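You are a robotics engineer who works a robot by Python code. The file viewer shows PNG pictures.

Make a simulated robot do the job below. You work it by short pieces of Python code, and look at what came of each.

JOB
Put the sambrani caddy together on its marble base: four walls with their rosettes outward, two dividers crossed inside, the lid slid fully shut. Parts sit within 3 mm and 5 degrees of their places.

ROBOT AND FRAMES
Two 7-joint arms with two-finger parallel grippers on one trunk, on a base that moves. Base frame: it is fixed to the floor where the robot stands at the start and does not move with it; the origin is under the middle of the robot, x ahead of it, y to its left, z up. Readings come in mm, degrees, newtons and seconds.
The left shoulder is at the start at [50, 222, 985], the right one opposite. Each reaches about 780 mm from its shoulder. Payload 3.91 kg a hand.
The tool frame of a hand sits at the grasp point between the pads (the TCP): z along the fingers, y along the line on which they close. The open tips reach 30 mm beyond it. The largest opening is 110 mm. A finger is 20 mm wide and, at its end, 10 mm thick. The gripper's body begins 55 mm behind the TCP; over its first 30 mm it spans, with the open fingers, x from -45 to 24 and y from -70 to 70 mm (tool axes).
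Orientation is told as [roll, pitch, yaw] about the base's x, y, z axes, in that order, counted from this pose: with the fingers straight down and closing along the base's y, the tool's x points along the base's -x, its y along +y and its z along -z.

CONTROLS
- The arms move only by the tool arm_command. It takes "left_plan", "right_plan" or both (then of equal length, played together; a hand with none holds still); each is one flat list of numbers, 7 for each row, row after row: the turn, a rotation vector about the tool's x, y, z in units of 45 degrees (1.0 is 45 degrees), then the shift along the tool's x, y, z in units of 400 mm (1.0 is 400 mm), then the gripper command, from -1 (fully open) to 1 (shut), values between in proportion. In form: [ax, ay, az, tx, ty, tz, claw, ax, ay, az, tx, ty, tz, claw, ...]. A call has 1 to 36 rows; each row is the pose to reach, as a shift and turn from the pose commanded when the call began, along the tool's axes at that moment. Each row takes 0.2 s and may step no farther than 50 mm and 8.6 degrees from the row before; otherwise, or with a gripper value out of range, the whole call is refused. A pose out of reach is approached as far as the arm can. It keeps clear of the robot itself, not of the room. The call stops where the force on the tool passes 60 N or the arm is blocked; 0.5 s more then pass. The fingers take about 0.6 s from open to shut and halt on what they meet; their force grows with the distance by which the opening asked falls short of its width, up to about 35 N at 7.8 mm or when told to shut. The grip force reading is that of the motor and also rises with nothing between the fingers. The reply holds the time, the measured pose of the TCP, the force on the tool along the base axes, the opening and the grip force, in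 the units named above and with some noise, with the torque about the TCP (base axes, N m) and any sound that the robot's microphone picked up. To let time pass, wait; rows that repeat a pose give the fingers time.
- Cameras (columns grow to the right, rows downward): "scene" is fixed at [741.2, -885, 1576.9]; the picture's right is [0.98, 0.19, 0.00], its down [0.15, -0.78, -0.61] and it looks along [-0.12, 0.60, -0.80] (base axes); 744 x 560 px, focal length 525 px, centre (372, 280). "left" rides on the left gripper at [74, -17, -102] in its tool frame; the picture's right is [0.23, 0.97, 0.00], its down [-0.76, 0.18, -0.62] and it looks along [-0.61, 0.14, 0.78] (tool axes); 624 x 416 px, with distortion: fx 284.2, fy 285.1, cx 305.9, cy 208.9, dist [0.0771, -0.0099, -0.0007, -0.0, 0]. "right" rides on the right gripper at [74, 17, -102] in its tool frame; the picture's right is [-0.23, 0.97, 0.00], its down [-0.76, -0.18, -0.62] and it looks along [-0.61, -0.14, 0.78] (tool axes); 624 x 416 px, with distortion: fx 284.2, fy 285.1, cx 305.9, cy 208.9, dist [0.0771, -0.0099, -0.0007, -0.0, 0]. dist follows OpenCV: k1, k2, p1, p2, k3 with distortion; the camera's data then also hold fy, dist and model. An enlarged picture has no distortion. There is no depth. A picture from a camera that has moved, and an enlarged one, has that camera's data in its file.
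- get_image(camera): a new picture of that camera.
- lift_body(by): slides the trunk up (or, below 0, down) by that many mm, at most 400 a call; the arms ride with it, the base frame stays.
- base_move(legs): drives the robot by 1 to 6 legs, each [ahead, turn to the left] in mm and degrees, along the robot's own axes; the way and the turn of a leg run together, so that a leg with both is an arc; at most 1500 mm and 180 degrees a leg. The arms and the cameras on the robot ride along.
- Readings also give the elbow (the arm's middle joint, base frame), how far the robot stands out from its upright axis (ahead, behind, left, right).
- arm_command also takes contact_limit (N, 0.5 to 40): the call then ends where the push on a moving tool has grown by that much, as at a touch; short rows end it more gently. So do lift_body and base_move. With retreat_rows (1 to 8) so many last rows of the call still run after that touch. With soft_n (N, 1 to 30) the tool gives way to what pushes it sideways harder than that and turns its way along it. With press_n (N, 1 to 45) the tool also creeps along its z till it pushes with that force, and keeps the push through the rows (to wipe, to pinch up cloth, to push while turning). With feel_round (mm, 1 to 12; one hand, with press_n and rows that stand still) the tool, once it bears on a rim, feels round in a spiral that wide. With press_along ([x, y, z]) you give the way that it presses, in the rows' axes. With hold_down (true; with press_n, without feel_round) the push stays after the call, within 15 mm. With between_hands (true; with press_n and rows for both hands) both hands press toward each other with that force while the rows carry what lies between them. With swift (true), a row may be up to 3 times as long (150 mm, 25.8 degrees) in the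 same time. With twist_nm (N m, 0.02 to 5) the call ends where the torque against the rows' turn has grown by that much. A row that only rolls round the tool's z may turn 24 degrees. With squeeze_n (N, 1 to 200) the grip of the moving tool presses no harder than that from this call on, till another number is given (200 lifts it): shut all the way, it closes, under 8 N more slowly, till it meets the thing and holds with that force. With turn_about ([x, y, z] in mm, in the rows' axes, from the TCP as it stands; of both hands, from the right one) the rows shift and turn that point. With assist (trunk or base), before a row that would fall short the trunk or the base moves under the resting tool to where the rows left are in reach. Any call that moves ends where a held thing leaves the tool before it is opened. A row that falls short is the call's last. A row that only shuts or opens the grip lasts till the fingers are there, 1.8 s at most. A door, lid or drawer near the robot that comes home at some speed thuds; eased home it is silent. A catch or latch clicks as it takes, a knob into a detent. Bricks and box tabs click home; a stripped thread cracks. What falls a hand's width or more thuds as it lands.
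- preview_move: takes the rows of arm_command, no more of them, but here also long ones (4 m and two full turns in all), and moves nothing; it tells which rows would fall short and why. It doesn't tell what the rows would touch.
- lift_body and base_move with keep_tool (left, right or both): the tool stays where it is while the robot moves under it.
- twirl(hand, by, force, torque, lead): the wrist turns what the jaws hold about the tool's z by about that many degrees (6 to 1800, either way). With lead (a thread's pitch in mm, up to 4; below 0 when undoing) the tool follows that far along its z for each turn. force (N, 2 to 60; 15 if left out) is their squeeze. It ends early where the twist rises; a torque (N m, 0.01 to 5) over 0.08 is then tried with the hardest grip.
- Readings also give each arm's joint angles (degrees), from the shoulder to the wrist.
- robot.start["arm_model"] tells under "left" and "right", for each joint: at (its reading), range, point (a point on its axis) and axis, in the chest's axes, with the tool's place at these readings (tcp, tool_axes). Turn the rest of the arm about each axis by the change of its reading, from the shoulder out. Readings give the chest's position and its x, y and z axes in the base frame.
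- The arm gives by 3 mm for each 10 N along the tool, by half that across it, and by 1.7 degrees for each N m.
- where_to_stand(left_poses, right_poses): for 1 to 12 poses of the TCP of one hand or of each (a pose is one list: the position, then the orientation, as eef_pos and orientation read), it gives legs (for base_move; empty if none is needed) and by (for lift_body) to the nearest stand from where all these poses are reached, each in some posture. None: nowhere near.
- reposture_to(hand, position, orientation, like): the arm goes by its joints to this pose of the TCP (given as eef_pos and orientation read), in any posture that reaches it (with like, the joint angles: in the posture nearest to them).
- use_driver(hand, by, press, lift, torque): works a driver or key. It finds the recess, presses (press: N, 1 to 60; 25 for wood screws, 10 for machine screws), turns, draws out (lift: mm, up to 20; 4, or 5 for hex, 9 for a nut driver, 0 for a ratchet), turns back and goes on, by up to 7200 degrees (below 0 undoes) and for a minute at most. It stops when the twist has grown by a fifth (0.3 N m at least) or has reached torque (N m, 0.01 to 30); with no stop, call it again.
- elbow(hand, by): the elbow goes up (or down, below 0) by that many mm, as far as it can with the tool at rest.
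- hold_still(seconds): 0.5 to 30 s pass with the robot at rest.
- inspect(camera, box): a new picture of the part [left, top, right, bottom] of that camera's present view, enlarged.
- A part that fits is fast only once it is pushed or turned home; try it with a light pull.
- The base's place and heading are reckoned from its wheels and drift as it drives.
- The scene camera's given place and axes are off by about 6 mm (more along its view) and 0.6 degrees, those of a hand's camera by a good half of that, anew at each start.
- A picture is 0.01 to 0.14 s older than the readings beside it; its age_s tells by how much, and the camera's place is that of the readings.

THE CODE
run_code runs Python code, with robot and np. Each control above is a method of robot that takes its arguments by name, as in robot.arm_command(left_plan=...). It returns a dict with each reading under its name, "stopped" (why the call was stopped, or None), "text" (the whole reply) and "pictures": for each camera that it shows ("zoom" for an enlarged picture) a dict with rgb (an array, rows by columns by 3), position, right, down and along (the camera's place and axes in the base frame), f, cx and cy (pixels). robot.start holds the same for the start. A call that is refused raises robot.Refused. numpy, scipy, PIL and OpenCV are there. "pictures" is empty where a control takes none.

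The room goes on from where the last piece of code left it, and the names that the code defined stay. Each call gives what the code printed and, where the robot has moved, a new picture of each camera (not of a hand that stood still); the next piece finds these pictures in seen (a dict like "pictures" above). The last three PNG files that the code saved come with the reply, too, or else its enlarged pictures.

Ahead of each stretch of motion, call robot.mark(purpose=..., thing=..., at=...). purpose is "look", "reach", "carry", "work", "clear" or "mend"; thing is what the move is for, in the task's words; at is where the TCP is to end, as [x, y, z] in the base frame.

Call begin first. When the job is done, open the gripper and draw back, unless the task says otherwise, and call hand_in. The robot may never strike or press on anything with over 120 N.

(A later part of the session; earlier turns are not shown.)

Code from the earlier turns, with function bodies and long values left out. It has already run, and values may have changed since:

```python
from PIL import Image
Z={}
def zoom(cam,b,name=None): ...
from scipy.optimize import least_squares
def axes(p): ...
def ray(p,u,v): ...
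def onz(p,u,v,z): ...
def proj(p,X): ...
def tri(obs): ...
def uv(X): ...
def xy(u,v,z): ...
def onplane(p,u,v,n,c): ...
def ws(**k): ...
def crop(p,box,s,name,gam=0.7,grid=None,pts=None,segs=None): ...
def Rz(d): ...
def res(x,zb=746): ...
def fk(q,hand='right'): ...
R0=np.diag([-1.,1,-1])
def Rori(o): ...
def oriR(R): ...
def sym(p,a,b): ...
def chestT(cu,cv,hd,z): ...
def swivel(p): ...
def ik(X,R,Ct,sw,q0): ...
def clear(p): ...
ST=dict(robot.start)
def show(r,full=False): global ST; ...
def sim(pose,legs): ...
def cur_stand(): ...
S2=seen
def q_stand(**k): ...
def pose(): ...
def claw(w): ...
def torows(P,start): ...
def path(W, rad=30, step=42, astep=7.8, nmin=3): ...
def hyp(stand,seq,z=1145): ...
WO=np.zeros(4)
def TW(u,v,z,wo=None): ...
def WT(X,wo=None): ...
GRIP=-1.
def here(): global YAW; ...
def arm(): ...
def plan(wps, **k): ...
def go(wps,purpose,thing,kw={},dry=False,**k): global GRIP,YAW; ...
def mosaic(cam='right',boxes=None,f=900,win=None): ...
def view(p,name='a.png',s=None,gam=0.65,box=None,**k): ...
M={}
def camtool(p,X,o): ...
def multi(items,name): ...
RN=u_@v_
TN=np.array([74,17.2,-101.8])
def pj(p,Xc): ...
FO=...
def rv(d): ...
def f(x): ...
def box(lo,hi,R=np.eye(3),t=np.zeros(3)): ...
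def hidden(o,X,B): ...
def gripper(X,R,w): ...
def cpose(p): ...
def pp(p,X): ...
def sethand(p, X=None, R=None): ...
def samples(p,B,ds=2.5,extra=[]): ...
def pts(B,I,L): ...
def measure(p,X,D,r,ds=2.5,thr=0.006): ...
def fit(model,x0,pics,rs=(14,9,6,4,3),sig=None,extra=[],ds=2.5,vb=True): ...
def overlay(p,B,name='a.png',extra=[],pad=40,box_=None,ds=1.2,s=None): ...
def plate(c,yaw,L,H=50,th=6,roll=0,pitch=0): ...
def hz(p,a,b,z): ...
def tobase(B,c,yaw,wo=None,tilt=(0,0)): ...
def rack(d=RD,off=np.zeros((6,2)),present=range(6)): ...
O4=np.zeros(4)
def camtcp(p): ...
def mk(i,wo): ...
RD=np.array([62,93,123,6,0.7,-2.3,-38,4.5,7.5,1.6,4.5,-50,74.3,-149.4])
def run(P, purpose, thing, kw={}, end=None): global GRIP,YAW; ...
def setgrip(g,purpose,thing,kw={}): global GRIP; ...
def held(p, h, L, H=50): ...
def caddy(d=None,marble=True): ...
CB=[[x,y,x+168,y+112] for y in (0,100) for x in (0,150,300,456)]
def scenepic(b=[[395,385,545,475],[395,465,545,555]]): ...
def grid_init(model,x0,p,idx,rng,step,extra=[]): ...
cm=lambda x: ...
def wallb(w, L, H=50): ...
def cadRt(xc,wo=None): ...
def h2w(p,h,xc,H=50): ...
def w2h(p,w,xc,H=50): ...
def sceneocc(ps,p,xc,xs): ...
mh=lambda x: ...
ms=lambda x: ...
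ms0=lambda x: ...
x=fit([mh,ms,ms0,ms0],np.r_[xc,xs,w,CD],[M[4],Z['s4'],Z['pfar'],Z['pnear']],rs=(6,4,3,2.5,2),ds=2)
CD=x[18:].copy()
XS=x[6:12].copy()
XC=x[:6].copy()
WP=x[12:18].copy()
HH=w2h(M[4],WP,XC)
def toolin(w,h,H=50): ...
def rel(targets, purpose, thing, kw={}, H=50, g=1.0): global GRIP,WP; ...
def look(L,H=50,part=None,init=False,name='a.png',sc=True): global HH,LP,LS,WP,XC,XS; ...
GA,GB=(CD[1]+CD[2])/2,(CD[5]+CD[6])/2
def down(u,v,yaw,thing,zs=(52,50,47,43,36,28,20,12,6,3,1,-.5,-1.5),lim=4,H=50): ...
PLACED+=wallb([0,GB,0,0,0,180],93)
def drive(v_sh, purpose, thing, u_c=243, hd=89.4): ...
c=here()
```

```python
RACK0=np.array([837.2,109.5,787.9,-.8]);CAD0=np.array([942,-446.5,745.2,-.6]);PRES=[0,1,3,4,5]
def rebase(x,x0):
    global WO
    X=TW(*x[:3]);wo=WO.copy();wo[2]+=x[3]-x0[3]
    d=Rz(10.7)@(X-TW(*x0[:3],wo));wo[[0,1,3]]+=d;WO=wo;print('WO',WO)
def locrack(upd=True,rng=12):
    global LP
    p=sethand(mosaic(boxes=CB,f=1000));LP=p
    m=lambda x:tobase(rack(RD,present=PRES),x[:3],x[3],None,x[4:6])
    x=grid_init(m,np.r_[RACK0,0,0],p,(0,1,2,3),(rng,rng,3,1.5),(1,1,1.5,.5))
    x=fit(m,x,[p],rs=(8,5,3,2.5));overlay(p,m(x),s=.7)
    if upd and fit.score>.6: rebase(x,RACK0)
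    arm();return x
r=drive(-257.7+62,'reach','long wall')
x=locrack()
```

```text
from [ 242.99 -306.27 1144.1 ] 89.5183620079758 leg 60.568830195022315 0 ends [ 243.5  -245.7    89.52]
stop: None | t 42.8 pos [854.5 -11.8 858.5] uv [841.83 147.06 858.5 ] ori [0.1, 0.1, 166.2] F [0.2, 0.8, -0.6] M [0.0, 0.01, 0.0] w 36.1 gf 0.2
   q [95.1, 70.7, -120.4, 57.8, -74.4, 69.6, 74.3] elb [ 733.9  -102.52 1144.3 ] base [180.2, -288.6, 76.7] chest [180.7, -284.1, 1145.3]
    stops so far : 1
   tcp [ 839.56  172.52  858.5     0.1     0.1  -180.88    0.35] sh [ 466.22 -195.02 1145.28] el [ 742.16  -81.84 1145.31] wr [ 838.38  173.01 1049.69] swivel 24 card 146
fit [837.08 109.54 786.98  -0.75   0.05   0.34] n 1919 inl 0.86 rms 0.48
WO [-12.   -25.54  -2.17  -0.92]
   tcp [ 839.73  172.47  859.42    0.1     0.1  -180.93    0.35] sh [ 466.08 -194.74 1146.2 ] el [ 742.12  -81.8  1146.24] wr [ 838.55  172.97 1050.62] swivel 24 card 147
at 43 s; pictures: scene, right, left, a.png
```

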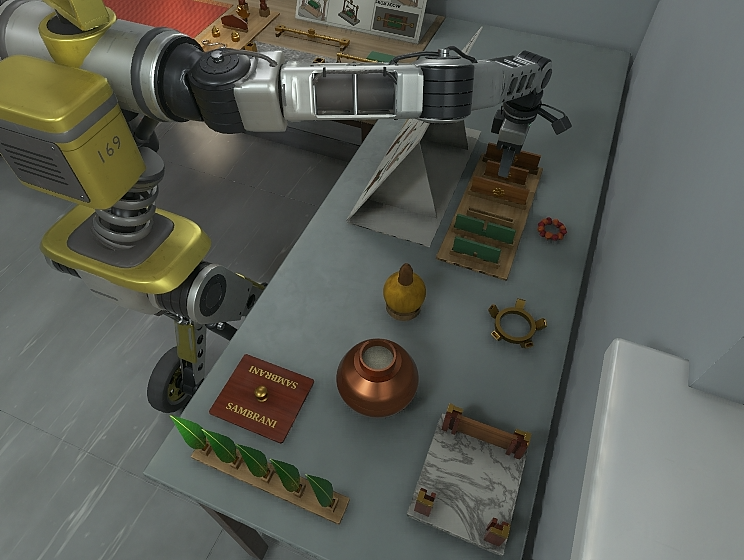

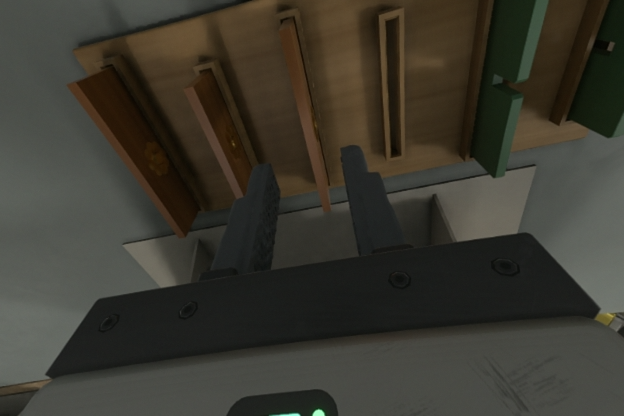

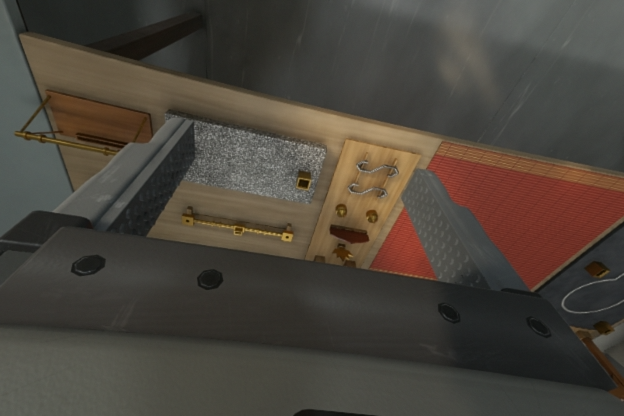

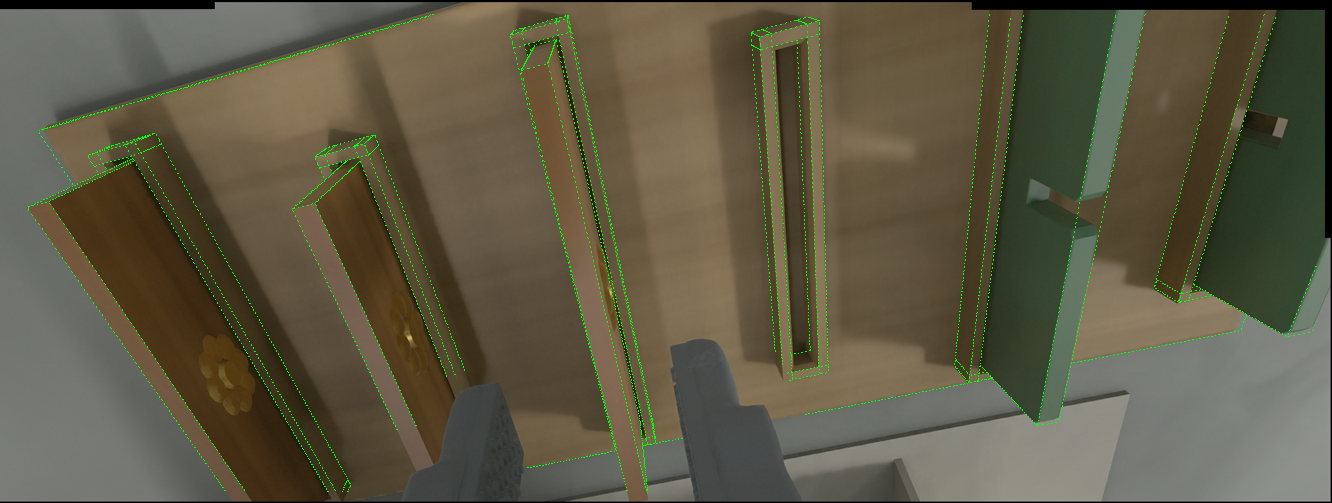

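```python
def f(x):
    t=TN+x[:3];R=rv(x[3:6])@RN;o=[]
    for p,w,sy,sx,a,b in FO: o+=list(pj(p,(np.array([sx*x[6],sy*(w/2+x[7]),30])-t)@R)[0]-[a,b])
    return np.r_[o,x[:3]/3,(x[3:6]-[-.03,.32,.06])/.01,(x[7]-.4)/.5]
HE=least_squares(f,[0,0,0,0,0,0,10,.4]).x[:6];print(HE)
x=locrack()
def slot(i): return RACK0[:3]+Rz(RACK0[3])@[0,(i-2)*62,0]
def grab(i,yaw,thing,du=0,depth=10.7):
    global HH
    c=slot(i)+Rz(RACK0[3])@[du,0,-2.3*(i<2)]
    r=go([(c[0],c[1],c[2]+42,yaw+RACK0[3],claw(28)),(c[0],c[1],c[2]+30-depth,yaw+RACK0[3],claw(22))],'reach',thing,step=20,rad=10)
    if r is None or r['stopped']: return False
    x=locrack(upd=False,rng=3)
    top=TW(*(x[:3]+Rz(x[3])@[0,(i-2)*62,-2.3*(i<2)]));h=LP['Rt'].T@(top-LP['Xt']);print('part top in tool',h)
    if abs(h[1])>1.6 or abs(h[2]-30+depth)>1.6: print('NOT CLOSED');HH=np.r_[h[0],0,h[2],0,0,0];return False
    HH=np.r_[h[0],0,h[2],0,0,0];setgrip(1,'reach',thing);return True
ok=grab(3,-180,'long wall')
```

```text
[ 3.42 -0.46 -2.13 -0.03  0.32  0.06]
fit [837.41 109.47 787.94  -0.8    0.     0.06] n 1918 inl 0.86 rms 0.48
WO [-11.82 -25.57  -2.17  -0.88]
   tcp [ 839.52  172.5   859.38    0.1     0.1  -180.93    0.35] sh [ 465.9  -194.74 1146.16] el [ 741.93  -81.78 1146.19] wr [ 838.34  173.   1050.57] swivel 24 card 147
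stop: None | t 44.6 pos [852.3 -13.  806.9] uv [839.89 145.47 806.9 ] ori [0.1, 0.1, 166.2] F [0.5, 0.3, 0.2] M [0.02, -0.03, 0.0] w 24.1 gf 0.1
   q [85.4, 67.1, -119.7, 52.8, -69.5, 62.4, 71.7] elb [ 726.87  -87.97 1124.4 ] base [180.3, -288.2, 76.7] chest [180.7, -284.2, 1145.3]
    right joints allow a turn about the tool's z of : [100.0, -240.0]
    stops so far : 1
   tcp [ 837.64  170.84  807.78    0.1     0.1  -180.93    0.6 ] sh [ 465.92 -194.84 1146.18] el [ 734.28  -66.32 1125.71] wr [837.81 171.31 998.6 ] swivel 30 card 122
fit [836.04 109.11 788.62  -0.89  -0.06   0.17] n 1506 inl 0.84 rms 0.50
   tcp [ 837.64  170.84  807.78    0.1     0.1  -180.93    0.6 ] sh [ 465.92 -194.84 1146.18] el [ 734.28  -66.32 1125.71] wr [837.81 171.31 998.6 ] swivel 30 card 122
part top in tool [-0.64 -0.27 19.16]
stop: None | t 45.2 pos [852.3 -13.  806.9] uv [839.89 145.47 806.9 ] ori [0.1, 0.1, 166.2] F [0.8, 0.3, 0.0] M [-0.02, -0.01, 0.01] w 5.0 gf 35.0
   q [85.4, 67.1, -119.7, 52.8, -69.5, 62.4, 71.6] elb [ 726.87  -87.97 1124.4 ] base [180.3, -288.2, 76.7] chest [180.7, -284.1, 1145.3]
    left_mean force : [0.19, 0.16, 0.14]
    right_mean force : [-0.03, -0.12, -0.1]
    right joints allow a turn about the tool's z of : [100.0, -240.0]
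    stops so far : 1
at 45 s; pictures: scene, right, a.png
```

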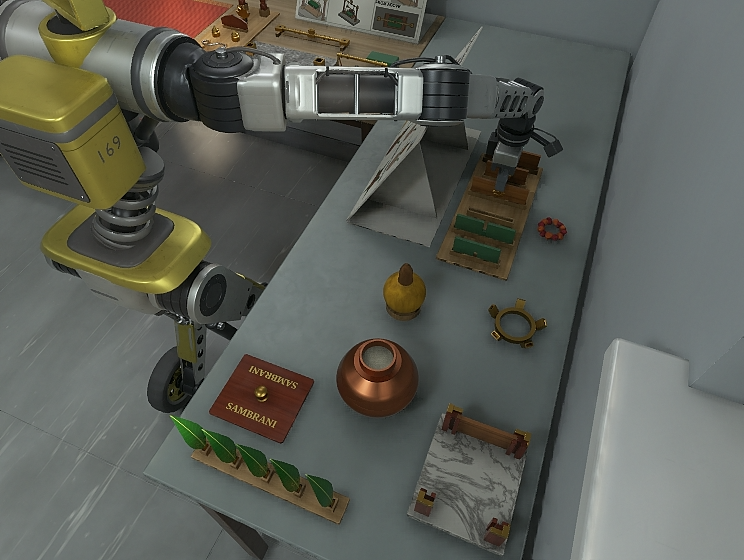

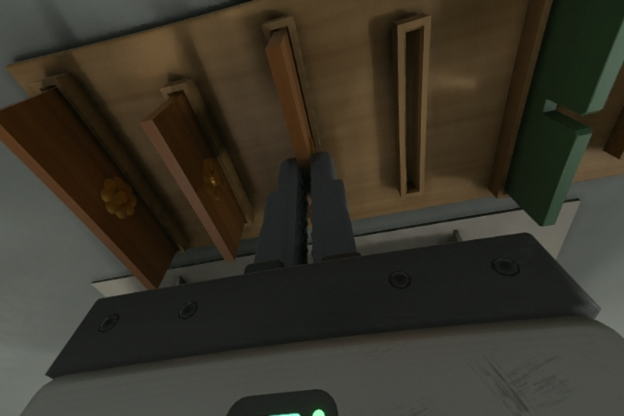

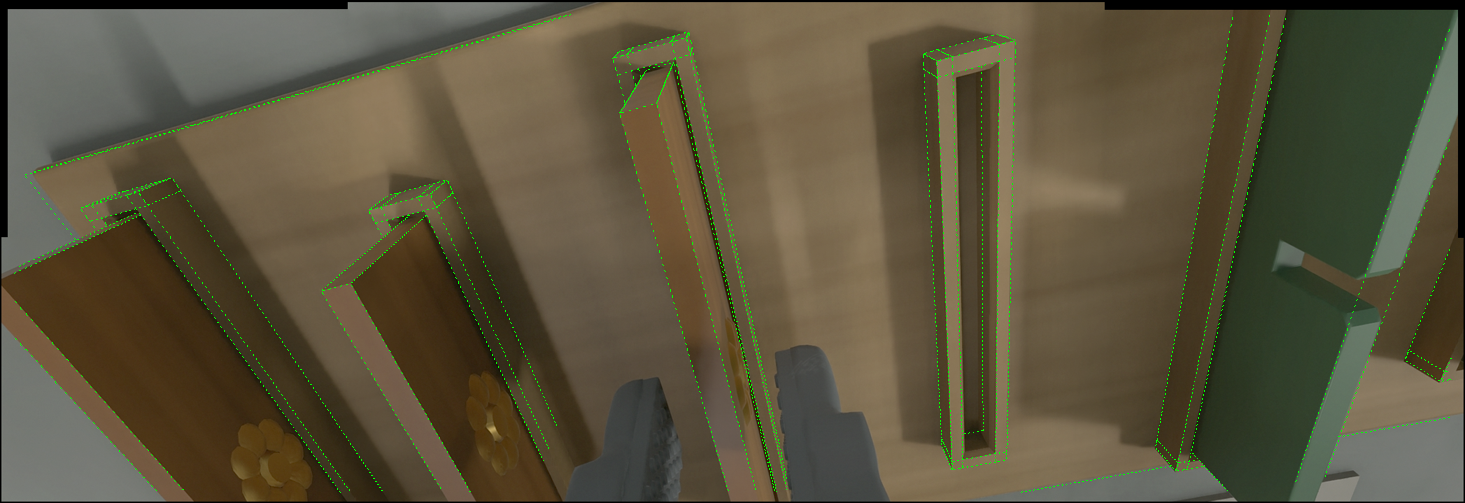

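```python
PRES.remove(3)
def cad(u,v): return (CAD0[:3]+Rz(CAD0[3])@[u,v,0])[:2]
c=here();t=cad(GA,0);D=135
r=go([(c[0],c[1],886,c[5],1),(900,-40,888,-150,1),(t[0]+1,t[1]+D,888,-90.6,1)],'carry','long wall',rad=[22,120])
if r and not r['stopped']:
    r=drive(-194.8-D,'carry','long wall')
    XC=np.r_[CAD0,0,0];look(123,init=True)
```

```text
stop: None | t 49.1 pos [ 898.1 -518.8  885.5] uv [ 978.81 -343.03  885.5 ] ori [0.0, 0.3, -103.3] F [-0.5, 0.7, 0.2] M [0.02, 0.0, -0.02] w 5.0 gf 34.6
   q [100.7, 127.7, -101.3, 50.7, -93.0, 83.7, -76.1] elb [ 697.35 -380.95 1107.7 ] base [180.3, -288.2, 76.7] chest [181.0, -284.8, 1144.8]
    right joints allow a turn about the tool's z of : [250.0, -90.0]
    stops so far : 1
   tcp [ 994.98 -312.04  886.38   -0.      0.3   -90.43    1.  ] sh [ 466.35 -195.36 1145.66] el [ 712.53 -360.08 1110.84] wr [ 995.54 -313.31 1078.2 ] swivel -0 card 316
from [ 243.77 -243.7  1145.68] 89.57372495884778 leg -136.10379743364933 0 ends [ 242.76 -379.8    89.57]
stop: None | t 50.8 pos [ 866.5 -648.5  884.4] uv [ 971.84 -476.34  884.4 ] ori [0.0, 0.2, -103.4] F [1.0, 0.2, -0.3] M [-0.04, 0.01, 0.02] w 5.0 gf 35.0
   q [100.7, 127.8, -101.4, 50.9, -93.0, 83.7, -75.9] elb [ 689.01 -514.01 1107.  ] base [151.9, -415.4, 76.7] chest [149.9, -413.9, 1143.4]
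    stops so far : 1
   tcp [ 993.07 -445.52  885.28    0.      0.2   -90.53    1.  ] sh [ 464.78 -328.17 1144.27] el [ 710.63 -493.34 1109.41] wr [ 993.5  -446.1  1076.37] swivel -0 card 421
hand only: caddy [ 941.39 -446.8   745.4    -0.4    -0.21    0.46] part [ 50.66   0.7   71.14   0.05   0.02 -90.3 ] scores 0.84 0.99
joint 0.90: caddy [ 941.32 -446.81  745.3    -0.41   -0.22    0.47] scene shift [ 0.    0.05  0.    0.02 -0.    0.  ] 
  part [ 51.     0.79  73.03  -0.04  -0.06 -90.13] sd [0.03 0.05 0.23 0.05 0.07 0.03]
  in hand [-0.37  0.34 17.37  0.34 -0.38 -0.16]
at 51 s; pictures: scene, right, left, a.png
```

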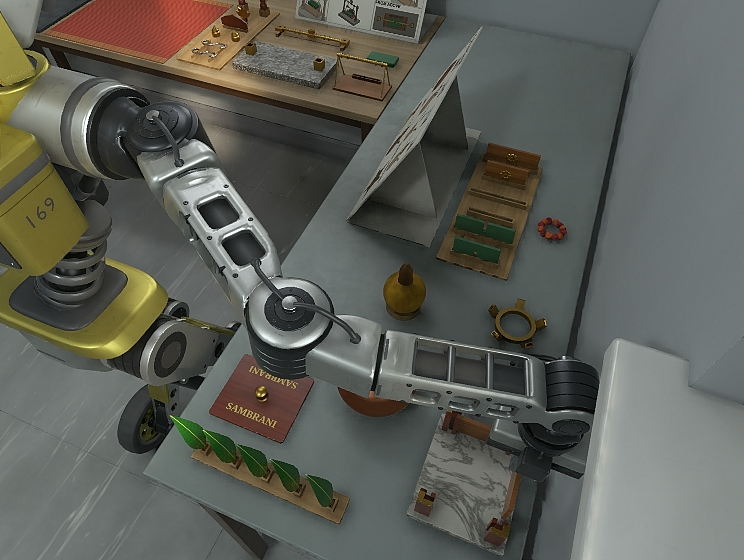

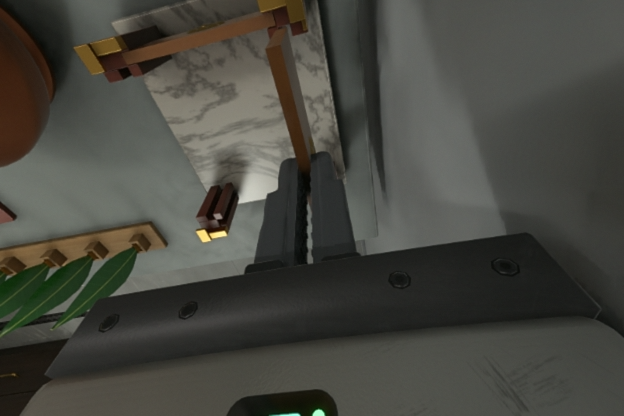

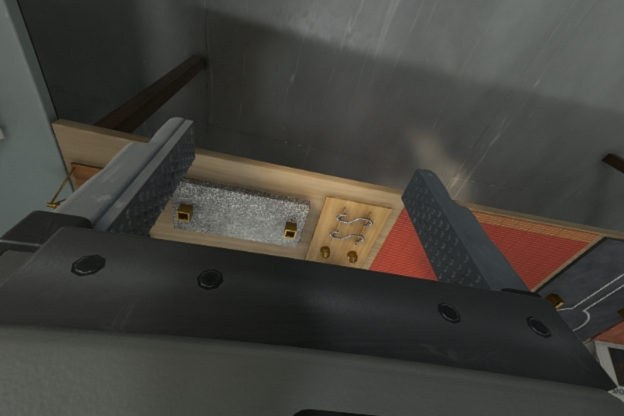

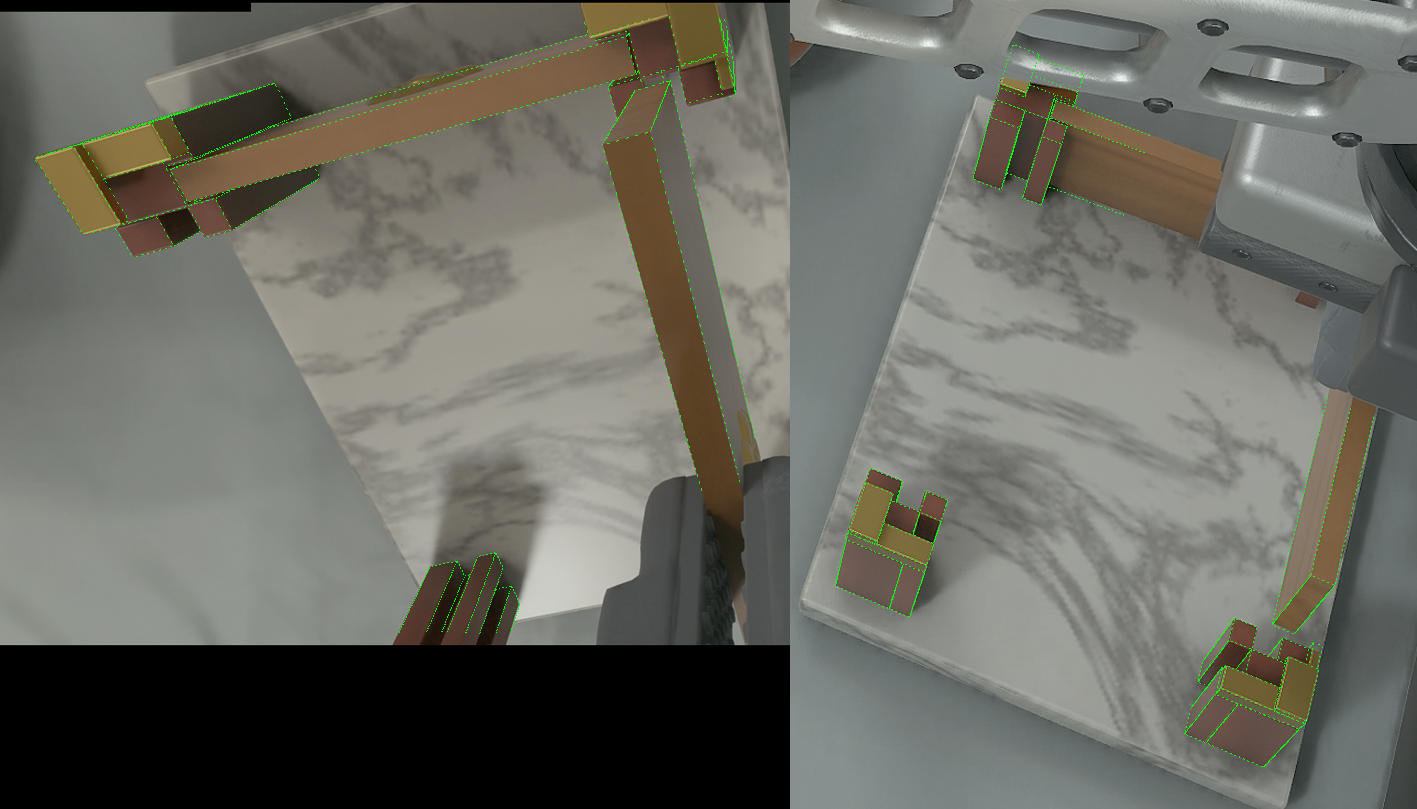

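```python
def s2t(X): # scene frame -> table frame, through the caddy
    Rs,ts=cadRt(XS,O4);return CAD0[:3]+Rz(CAD0[3])@(Rs.T@(X-ts))
def t2s(X):
    Rs,ts=cadRt(XS,O4);return ts+Rs@(Rz(-CAD0[3])@(np.array(X,float)-CAD0[:3]))
sc=seen['scene']
for z in (750,800,850,900,950,1000): print(z,[s2t(onz(sc,*q,z)) for q in [(607,350),(573,558),(690,362),(688,386)]])
print('skirting',[s2t(onz(sc,*q,80)) for q in [(582,290),(533,558)]])
p=sethand(mosaic(boxes=[[330,0,624,196],[330,130,624,326]],f=600))
segs=[]
for z in (750,800,850,900,950):
    a,b=[s2t(onz(sc,*q,z)) for q in [(607,350),(573,558)]]
    P=pp(p,[TW(*(a+(b-a)*t)) for t in np.linspace(.5,1.6,60)]);segs+=list(zip(P[::2],P[1::2]));print(z,P[30])
view(p,'a.png',segs=segs,gam=1,s=1.5);view(zoom('scene',[520,300,744,560]),'b.png',gam=1,s=1.3)
```

```text
750 [array([1112.57, -134.67,  736.3 ]), array([1106.54, -497.44,  736.68]), array([1252.05, -105.6 ,  735.99]), array([1250.06, -156.18,  736.04])]
800 [array([1099.39, -170.56,  786.37]), array([1093.73, -511.39,  786.72]), array([1230.44, -143.24,  786.07]), array([1228.57, -190.77,  786.12])]
850 [array([1086.22, -206.45,  836.43]), array([1080.91, -525.34,  836.76]), array([1208.83, -180.89,  836.15]), array([1207.08, -225.36,  836.2 ])]
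900 [array([1073.04, -242.34,  886.49]), array([1068.1 , -539.3 ,  886.81]), array([1187.22, -218.54,  886.24]), array([1185.59, -259.95,  886.28])]
950 [array([1059.87, -278.23,  936.56]), array([1055.29, -553.25,  936.85]), array([1165.61, -256.18,  936.32]), array([1164.1 , -294.53,  936.36])]
1000 [array([1046.69, -314.11,  986.62]), array([1042.48, -567.2 ,  986.89]), array([1144.  , -293.83,  986.4 ]), array([1142.62, -329.12,  986.44])]
skirting [array([1179.  ,  563.1 ,   65.46]), array([1183.14, -348.06,   66.37])]
750 [258.65 295.75]
800 [269.7  385.44]
850 [283.82 500.06]
900 [302.49 651.72]
950 [328.36 861.79]
at 51 s; pictures: a.png, b.png
```

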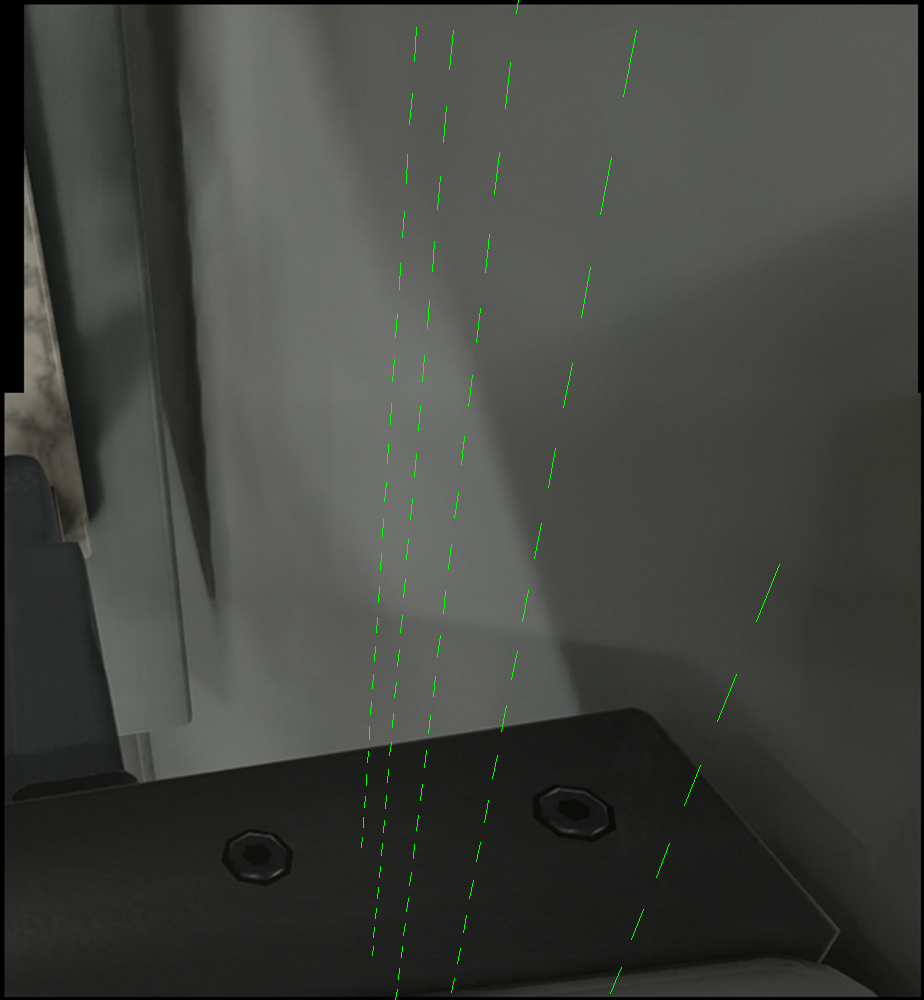

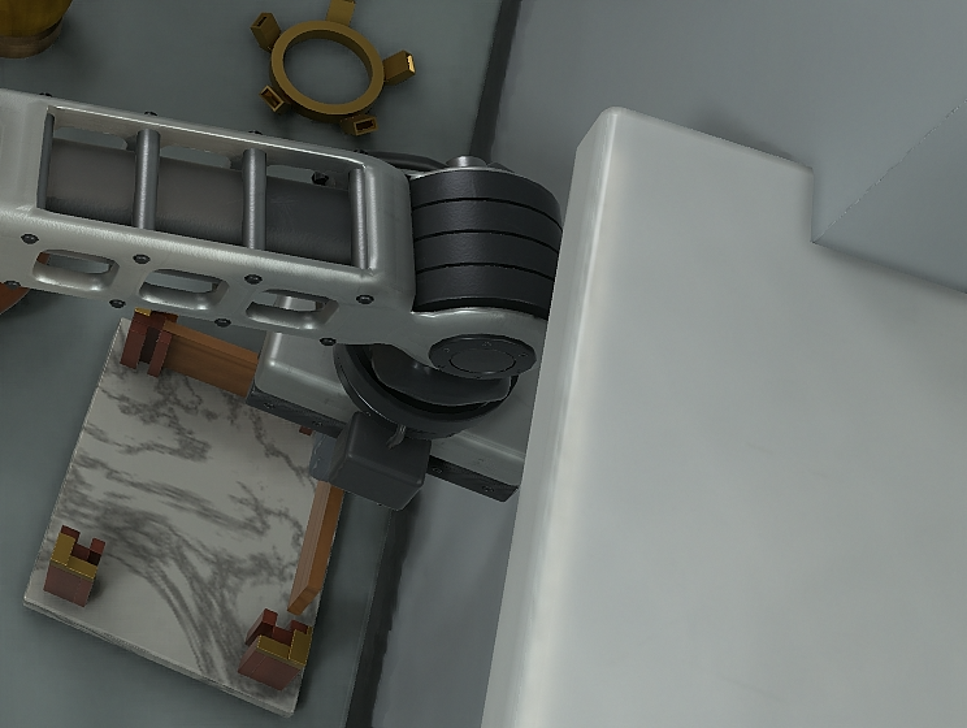

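```python
p=sethand(mosaic(boxes=[[340,200,444,269]],f=1800));view(p,'a.png',gam=.6,grid=50);PW=p
p=zoom('scene',[590,0,714,93],'corner');view(p,'b.png',gam=.6,grid=50,s=1.5)
view(S2['right'],'c.png',gam=.6,grid=50,s=2)
```

```text
at 51 s; pictures: a.png, b.png, c.png
```

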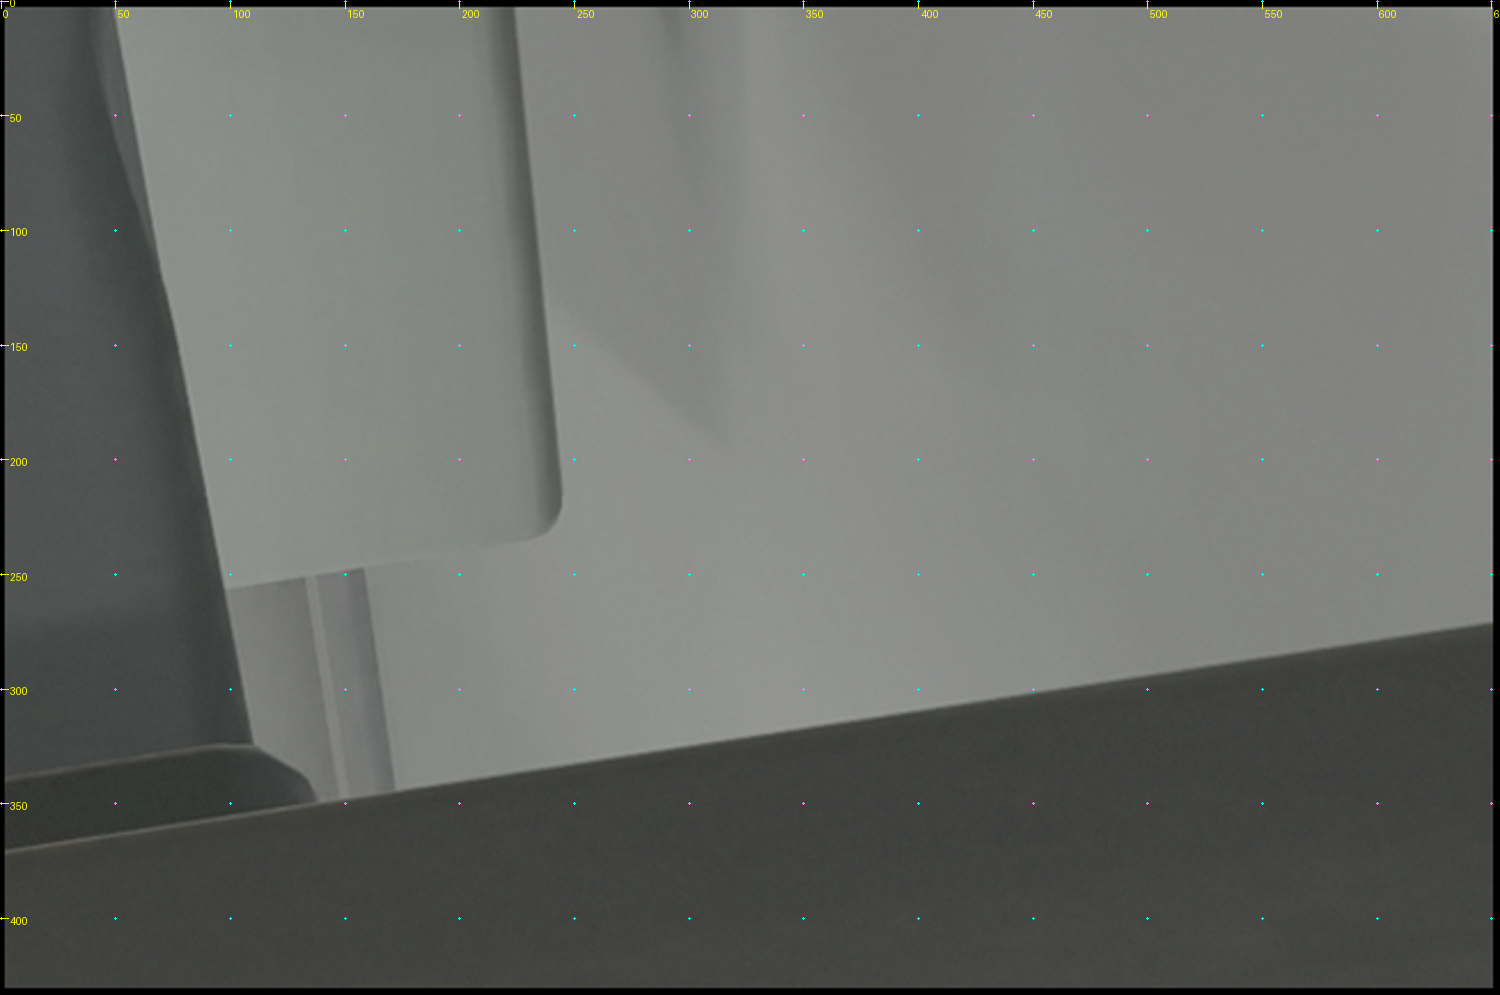

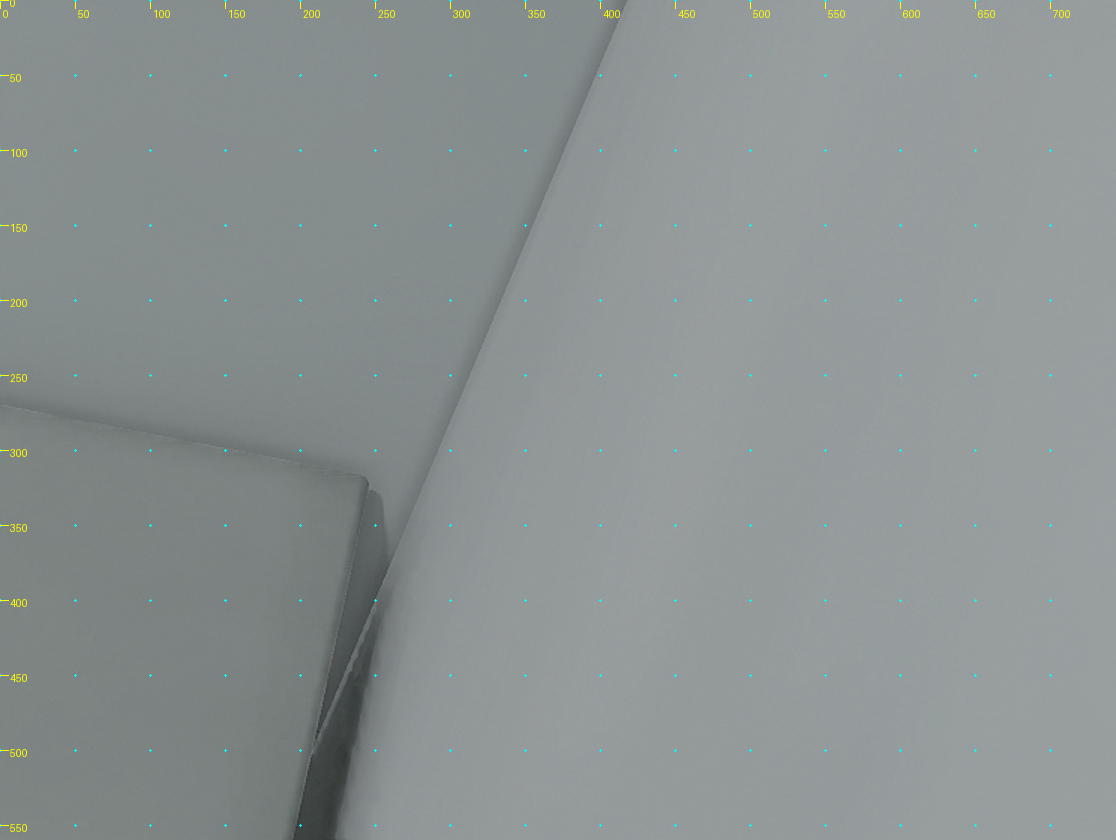

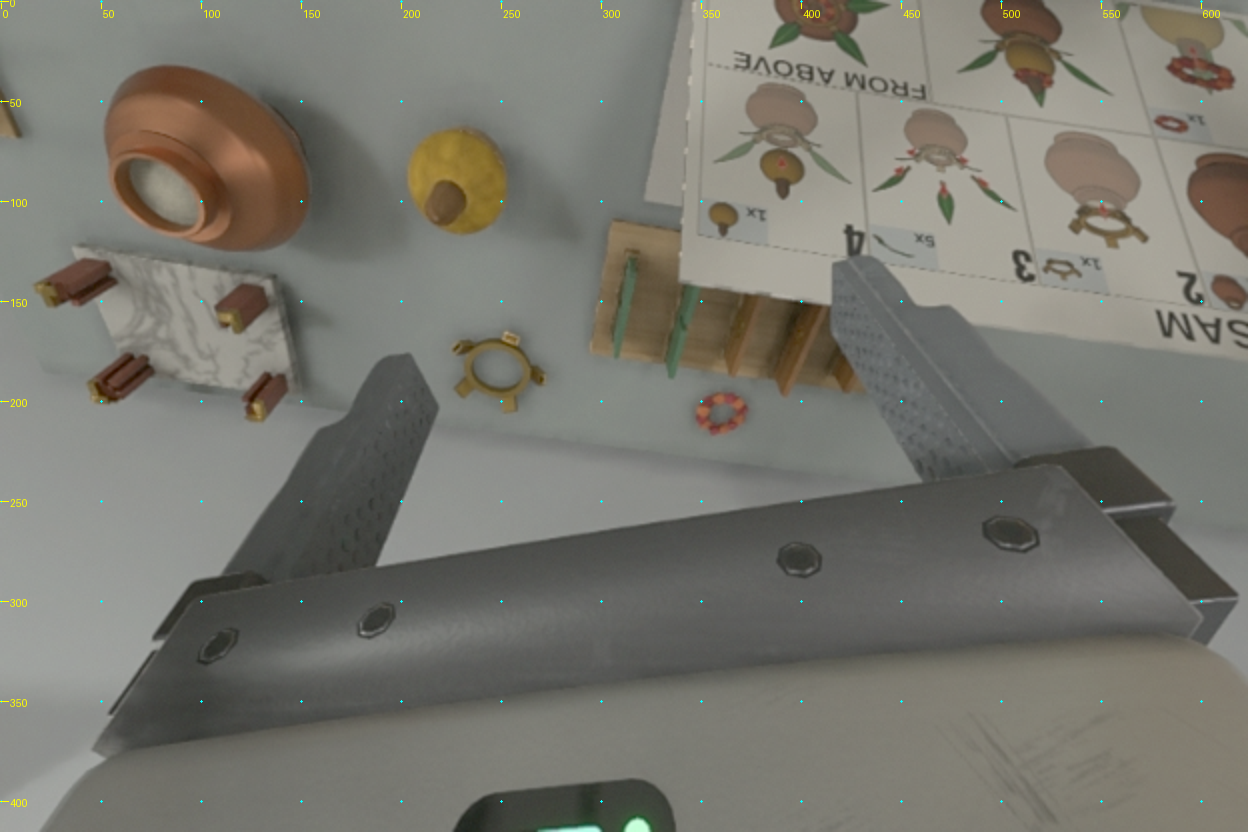

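```python
print('table back edge',[WT(hz(PW,*q,730)) for q in [(226,10),(245,210)]])
print('skirt foot',[WT(hz(PW,*q,0)) for q in [(132,252),(147,345)]])
for z in (60,80,100,120): print('skirt top',z,[WT(hz(PW,*q,z)) for q in [(158,248),(172,343)]])
print('corner table',s2t(onz(Z['corner'],247,318,744)))
for q in [(258,381),(280,330),(290,306),(300,282)]: print(q,s2t(onz(Z['corner'],*q,744)))
print('edge',[s2t(onz(sc,*q,744)) for q in [(521,559),(578,292)]])
for z in (1100,1130,1160): print(z,[s2t(onz(sc,*q,z)) for q in [(615,340),(690,362)]],s2t(onz(sc,607,350,z-30)))
```

```text
table back edge [array([1039.96, -573.53,  730.88]), array([1038.99, -623.42,  730.88])]
skirt foot [array([ 1030.49, -1367.27,     0.88]), array([ 1029.19, -1473.1 ,     0.88])]
skirt top 60 [array([ 1047.85, -1307.06,    60.88]), array([ 1046.52, -1408.28,    60.88])]
skirt top 80 [array([ 1047.06, -1286.84,    80.88]), array([ 1045.76, -1385.88,    80.88])]
skirt top 100 [array([ 1046.27, -1266.62,   100.88]), array([ 1044.99, -1363.48,   100.88])]
skirt top 120 [array([ 1045.47, -1246.4 ,   120.88]), array([ 1044.23, -1341.08,   120.88])]
corner table [1064.77  935.93  729.32]
(258, 381) [1074.86  878.21  729.36]
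(280, 330) [1080.94  930.35  729.29]
(290, 306) [1083.71  955.49  729.26]
(300, 282) [1086.54  981.07  729.23]
edge [array([1039.58, -524.22,  730.85]), array([1046.27,  -17.54,  730.32])]
1100 [array([1026.78, -370.44, 1086.72]), array([1100.79, -369.12, 1086.57])] [1028.25 -364.36 1056.71]
1130 [array([1018.47, -392.95, 1116.76]), array([1087.82, -391.71, 1116.62])] [1020.34 -385.89 1086.75]
1160 [array([1010.16, -415.45, 1146.8 ]), array([1074.85, -414.3 , 1146.67])] [1012.44 -407.42 1116.79]
at 51 s; pictures: none, as the robot has not moved
```

```python
WP[2]=72.
r=rel([[GA,.2,68,0,0,-90],[GA,0,62,0,0,-90],[GA,0,56.5,0,0,-90],[GA,0,54,0,0,-90]],'carry','long wall')
HH[2]=18.8
look(123)
```

```text
stop: None | t 52.6 pos [ 865.4 -647.7  867.8] uv [ 970.61 -475.76  867.8 ] ori [0.0, 0.2, -103.4] F [0.1, -0.3, -0.2] M [0.01, -0.02, 0.0] w 5.0 gf 35.8
   q [102.9, 127.7, -104.7, 50.1, -93.0, 81.6, -76.1] elb [ 689.58 -511.05 1099.7 ] base [151.7, -415.9, 76.7] chest [150.4, -415.0, 1143.6]
    right joints allow a turn about the tool's z of : [250.0, -90.0]
    stops so far : 1
   tcp [ 991.82 -444.99  868.68    0.      0.2   -90.53    1.  ] sh [ 465.52 -329.13 1144.48] el [ 711.51 -492.36 1102.28] wr [ 993.29 -446.83 1059.09] swivel 1 card 422
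hand only: caddy [ 940.62 -446.66  745.97   -0.34   -0.19    0.63] part [ 50.22   1.21  54.48   0.23   0.04 -90.34] scores 0.83 1.00
joint 0.88: caddy [ 940.88 -446.65  746.32   -0.37   -0.18    0.55] scene shift [ 0.    0.05  0.    0.02 -0.    0.  ] 
  part [ 50.29   1.3   55.71   0.05  -0.07 -90.13] sd [0.03 0.05 0.22 0.05 0.07 0.03]
  in hand [-0.34  0.37 17.14  0.33 -0.41 -0.17]
at 53 s; pictures: scene, right, a.png
```

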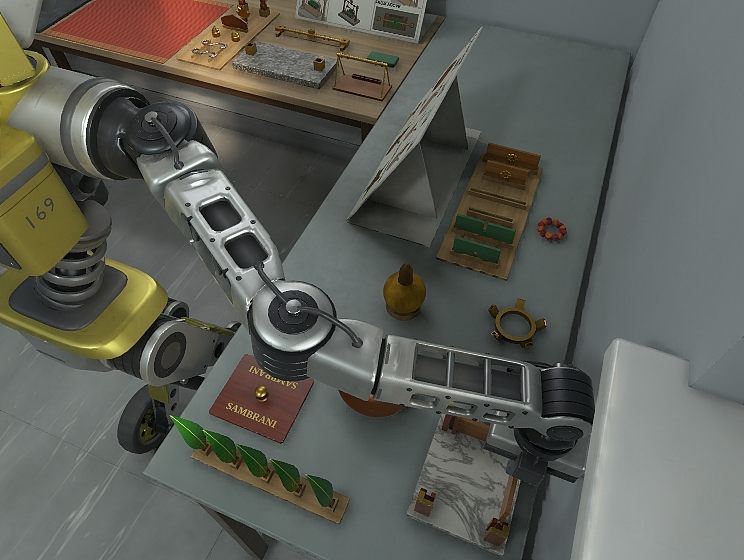

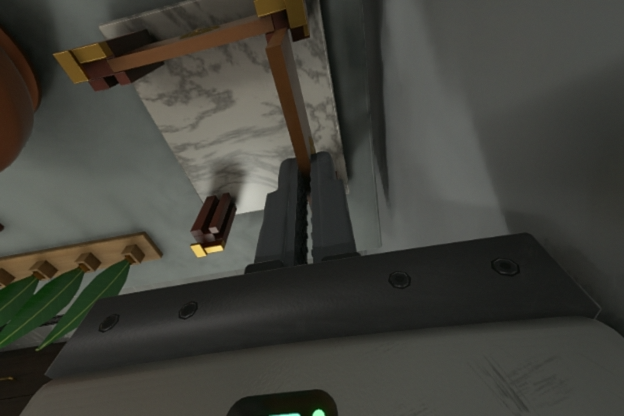

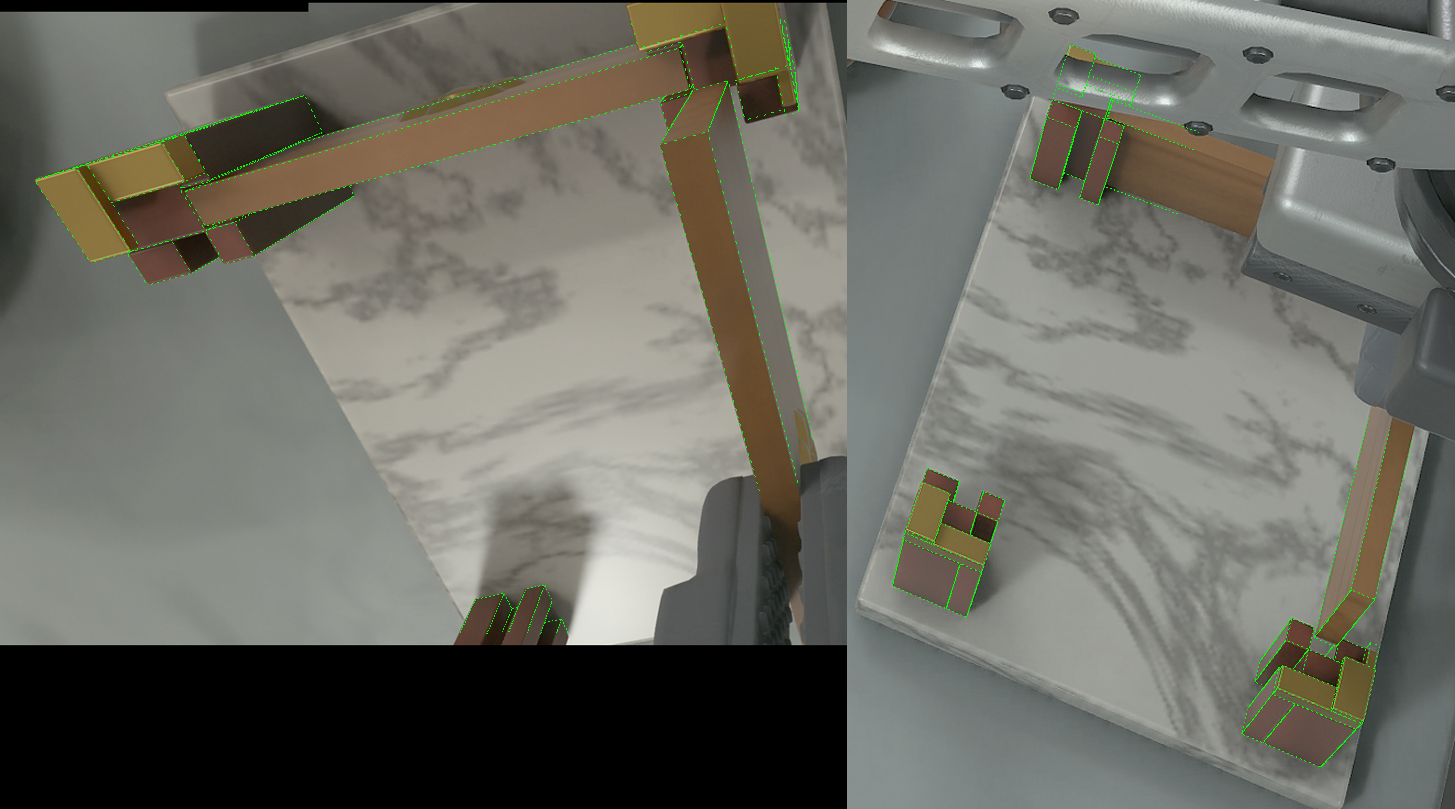

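```python
WP[2]=55.
r=rel([[GA,0,53.8,0,0,-90],[GA,0,52.3,0,0,-90]],'carry','long wall')
HH[2]=18.8
look(122.6)
```

```text
stop: None | t 53.4 pos [ 867.5 -650.5  865.2] uv [ 973.19 -478.12  865.2 ] ori [0.0, 0.2, -103.4] F [0.1, 0.2, 0.0] M [-0.01, -0.02, -0.03] w 5.0 gf 34.7
   q [103.4, 127.5, -105.3, 49.2, -92.9, 81.3, -76.7] elb [ 689.57 -511.56 1098.8 ] base [151.7, -415.9, 76.7] chest [150.4, -415.0, 1143.6]
    right joints allow a turn about the tool's z of : [250.0, -90.0]
    stops so far : 1
   tcp [ 994.5  -447.25  866.08    0.      0.2   -90.53    1.  ] sh [ 465.52 -329.13 1144.48] el [ 712.07 -491.15 1100.87] wr [ 994.06 -448.71 1055.97] swivel 1 card 421
hand only: caddy [ 943.28 -446.41  747.05   -0.35    0.05    0.19] part [ 50.74  -0.73  50.41  -0.13  -0.1  -90.33] scores 0.83 0.94
joint 0.88: caddy [ 943.12 -446.44  746.93   -0.36    0.02    0.34] scene shift [ 0.    0.04  0.    0.03 -0.    0.  ] 
  part [ 51.03  -0.7   51.66  -0.03  -0.12 -90.08] sd [0.03 0.06 0.22 0.05 0.08 0.03]
  in hand [-0.23  0.31 17.79  0.25 -0.38 -0.22]
at 53 s; pictures: scene, right, a.png
```

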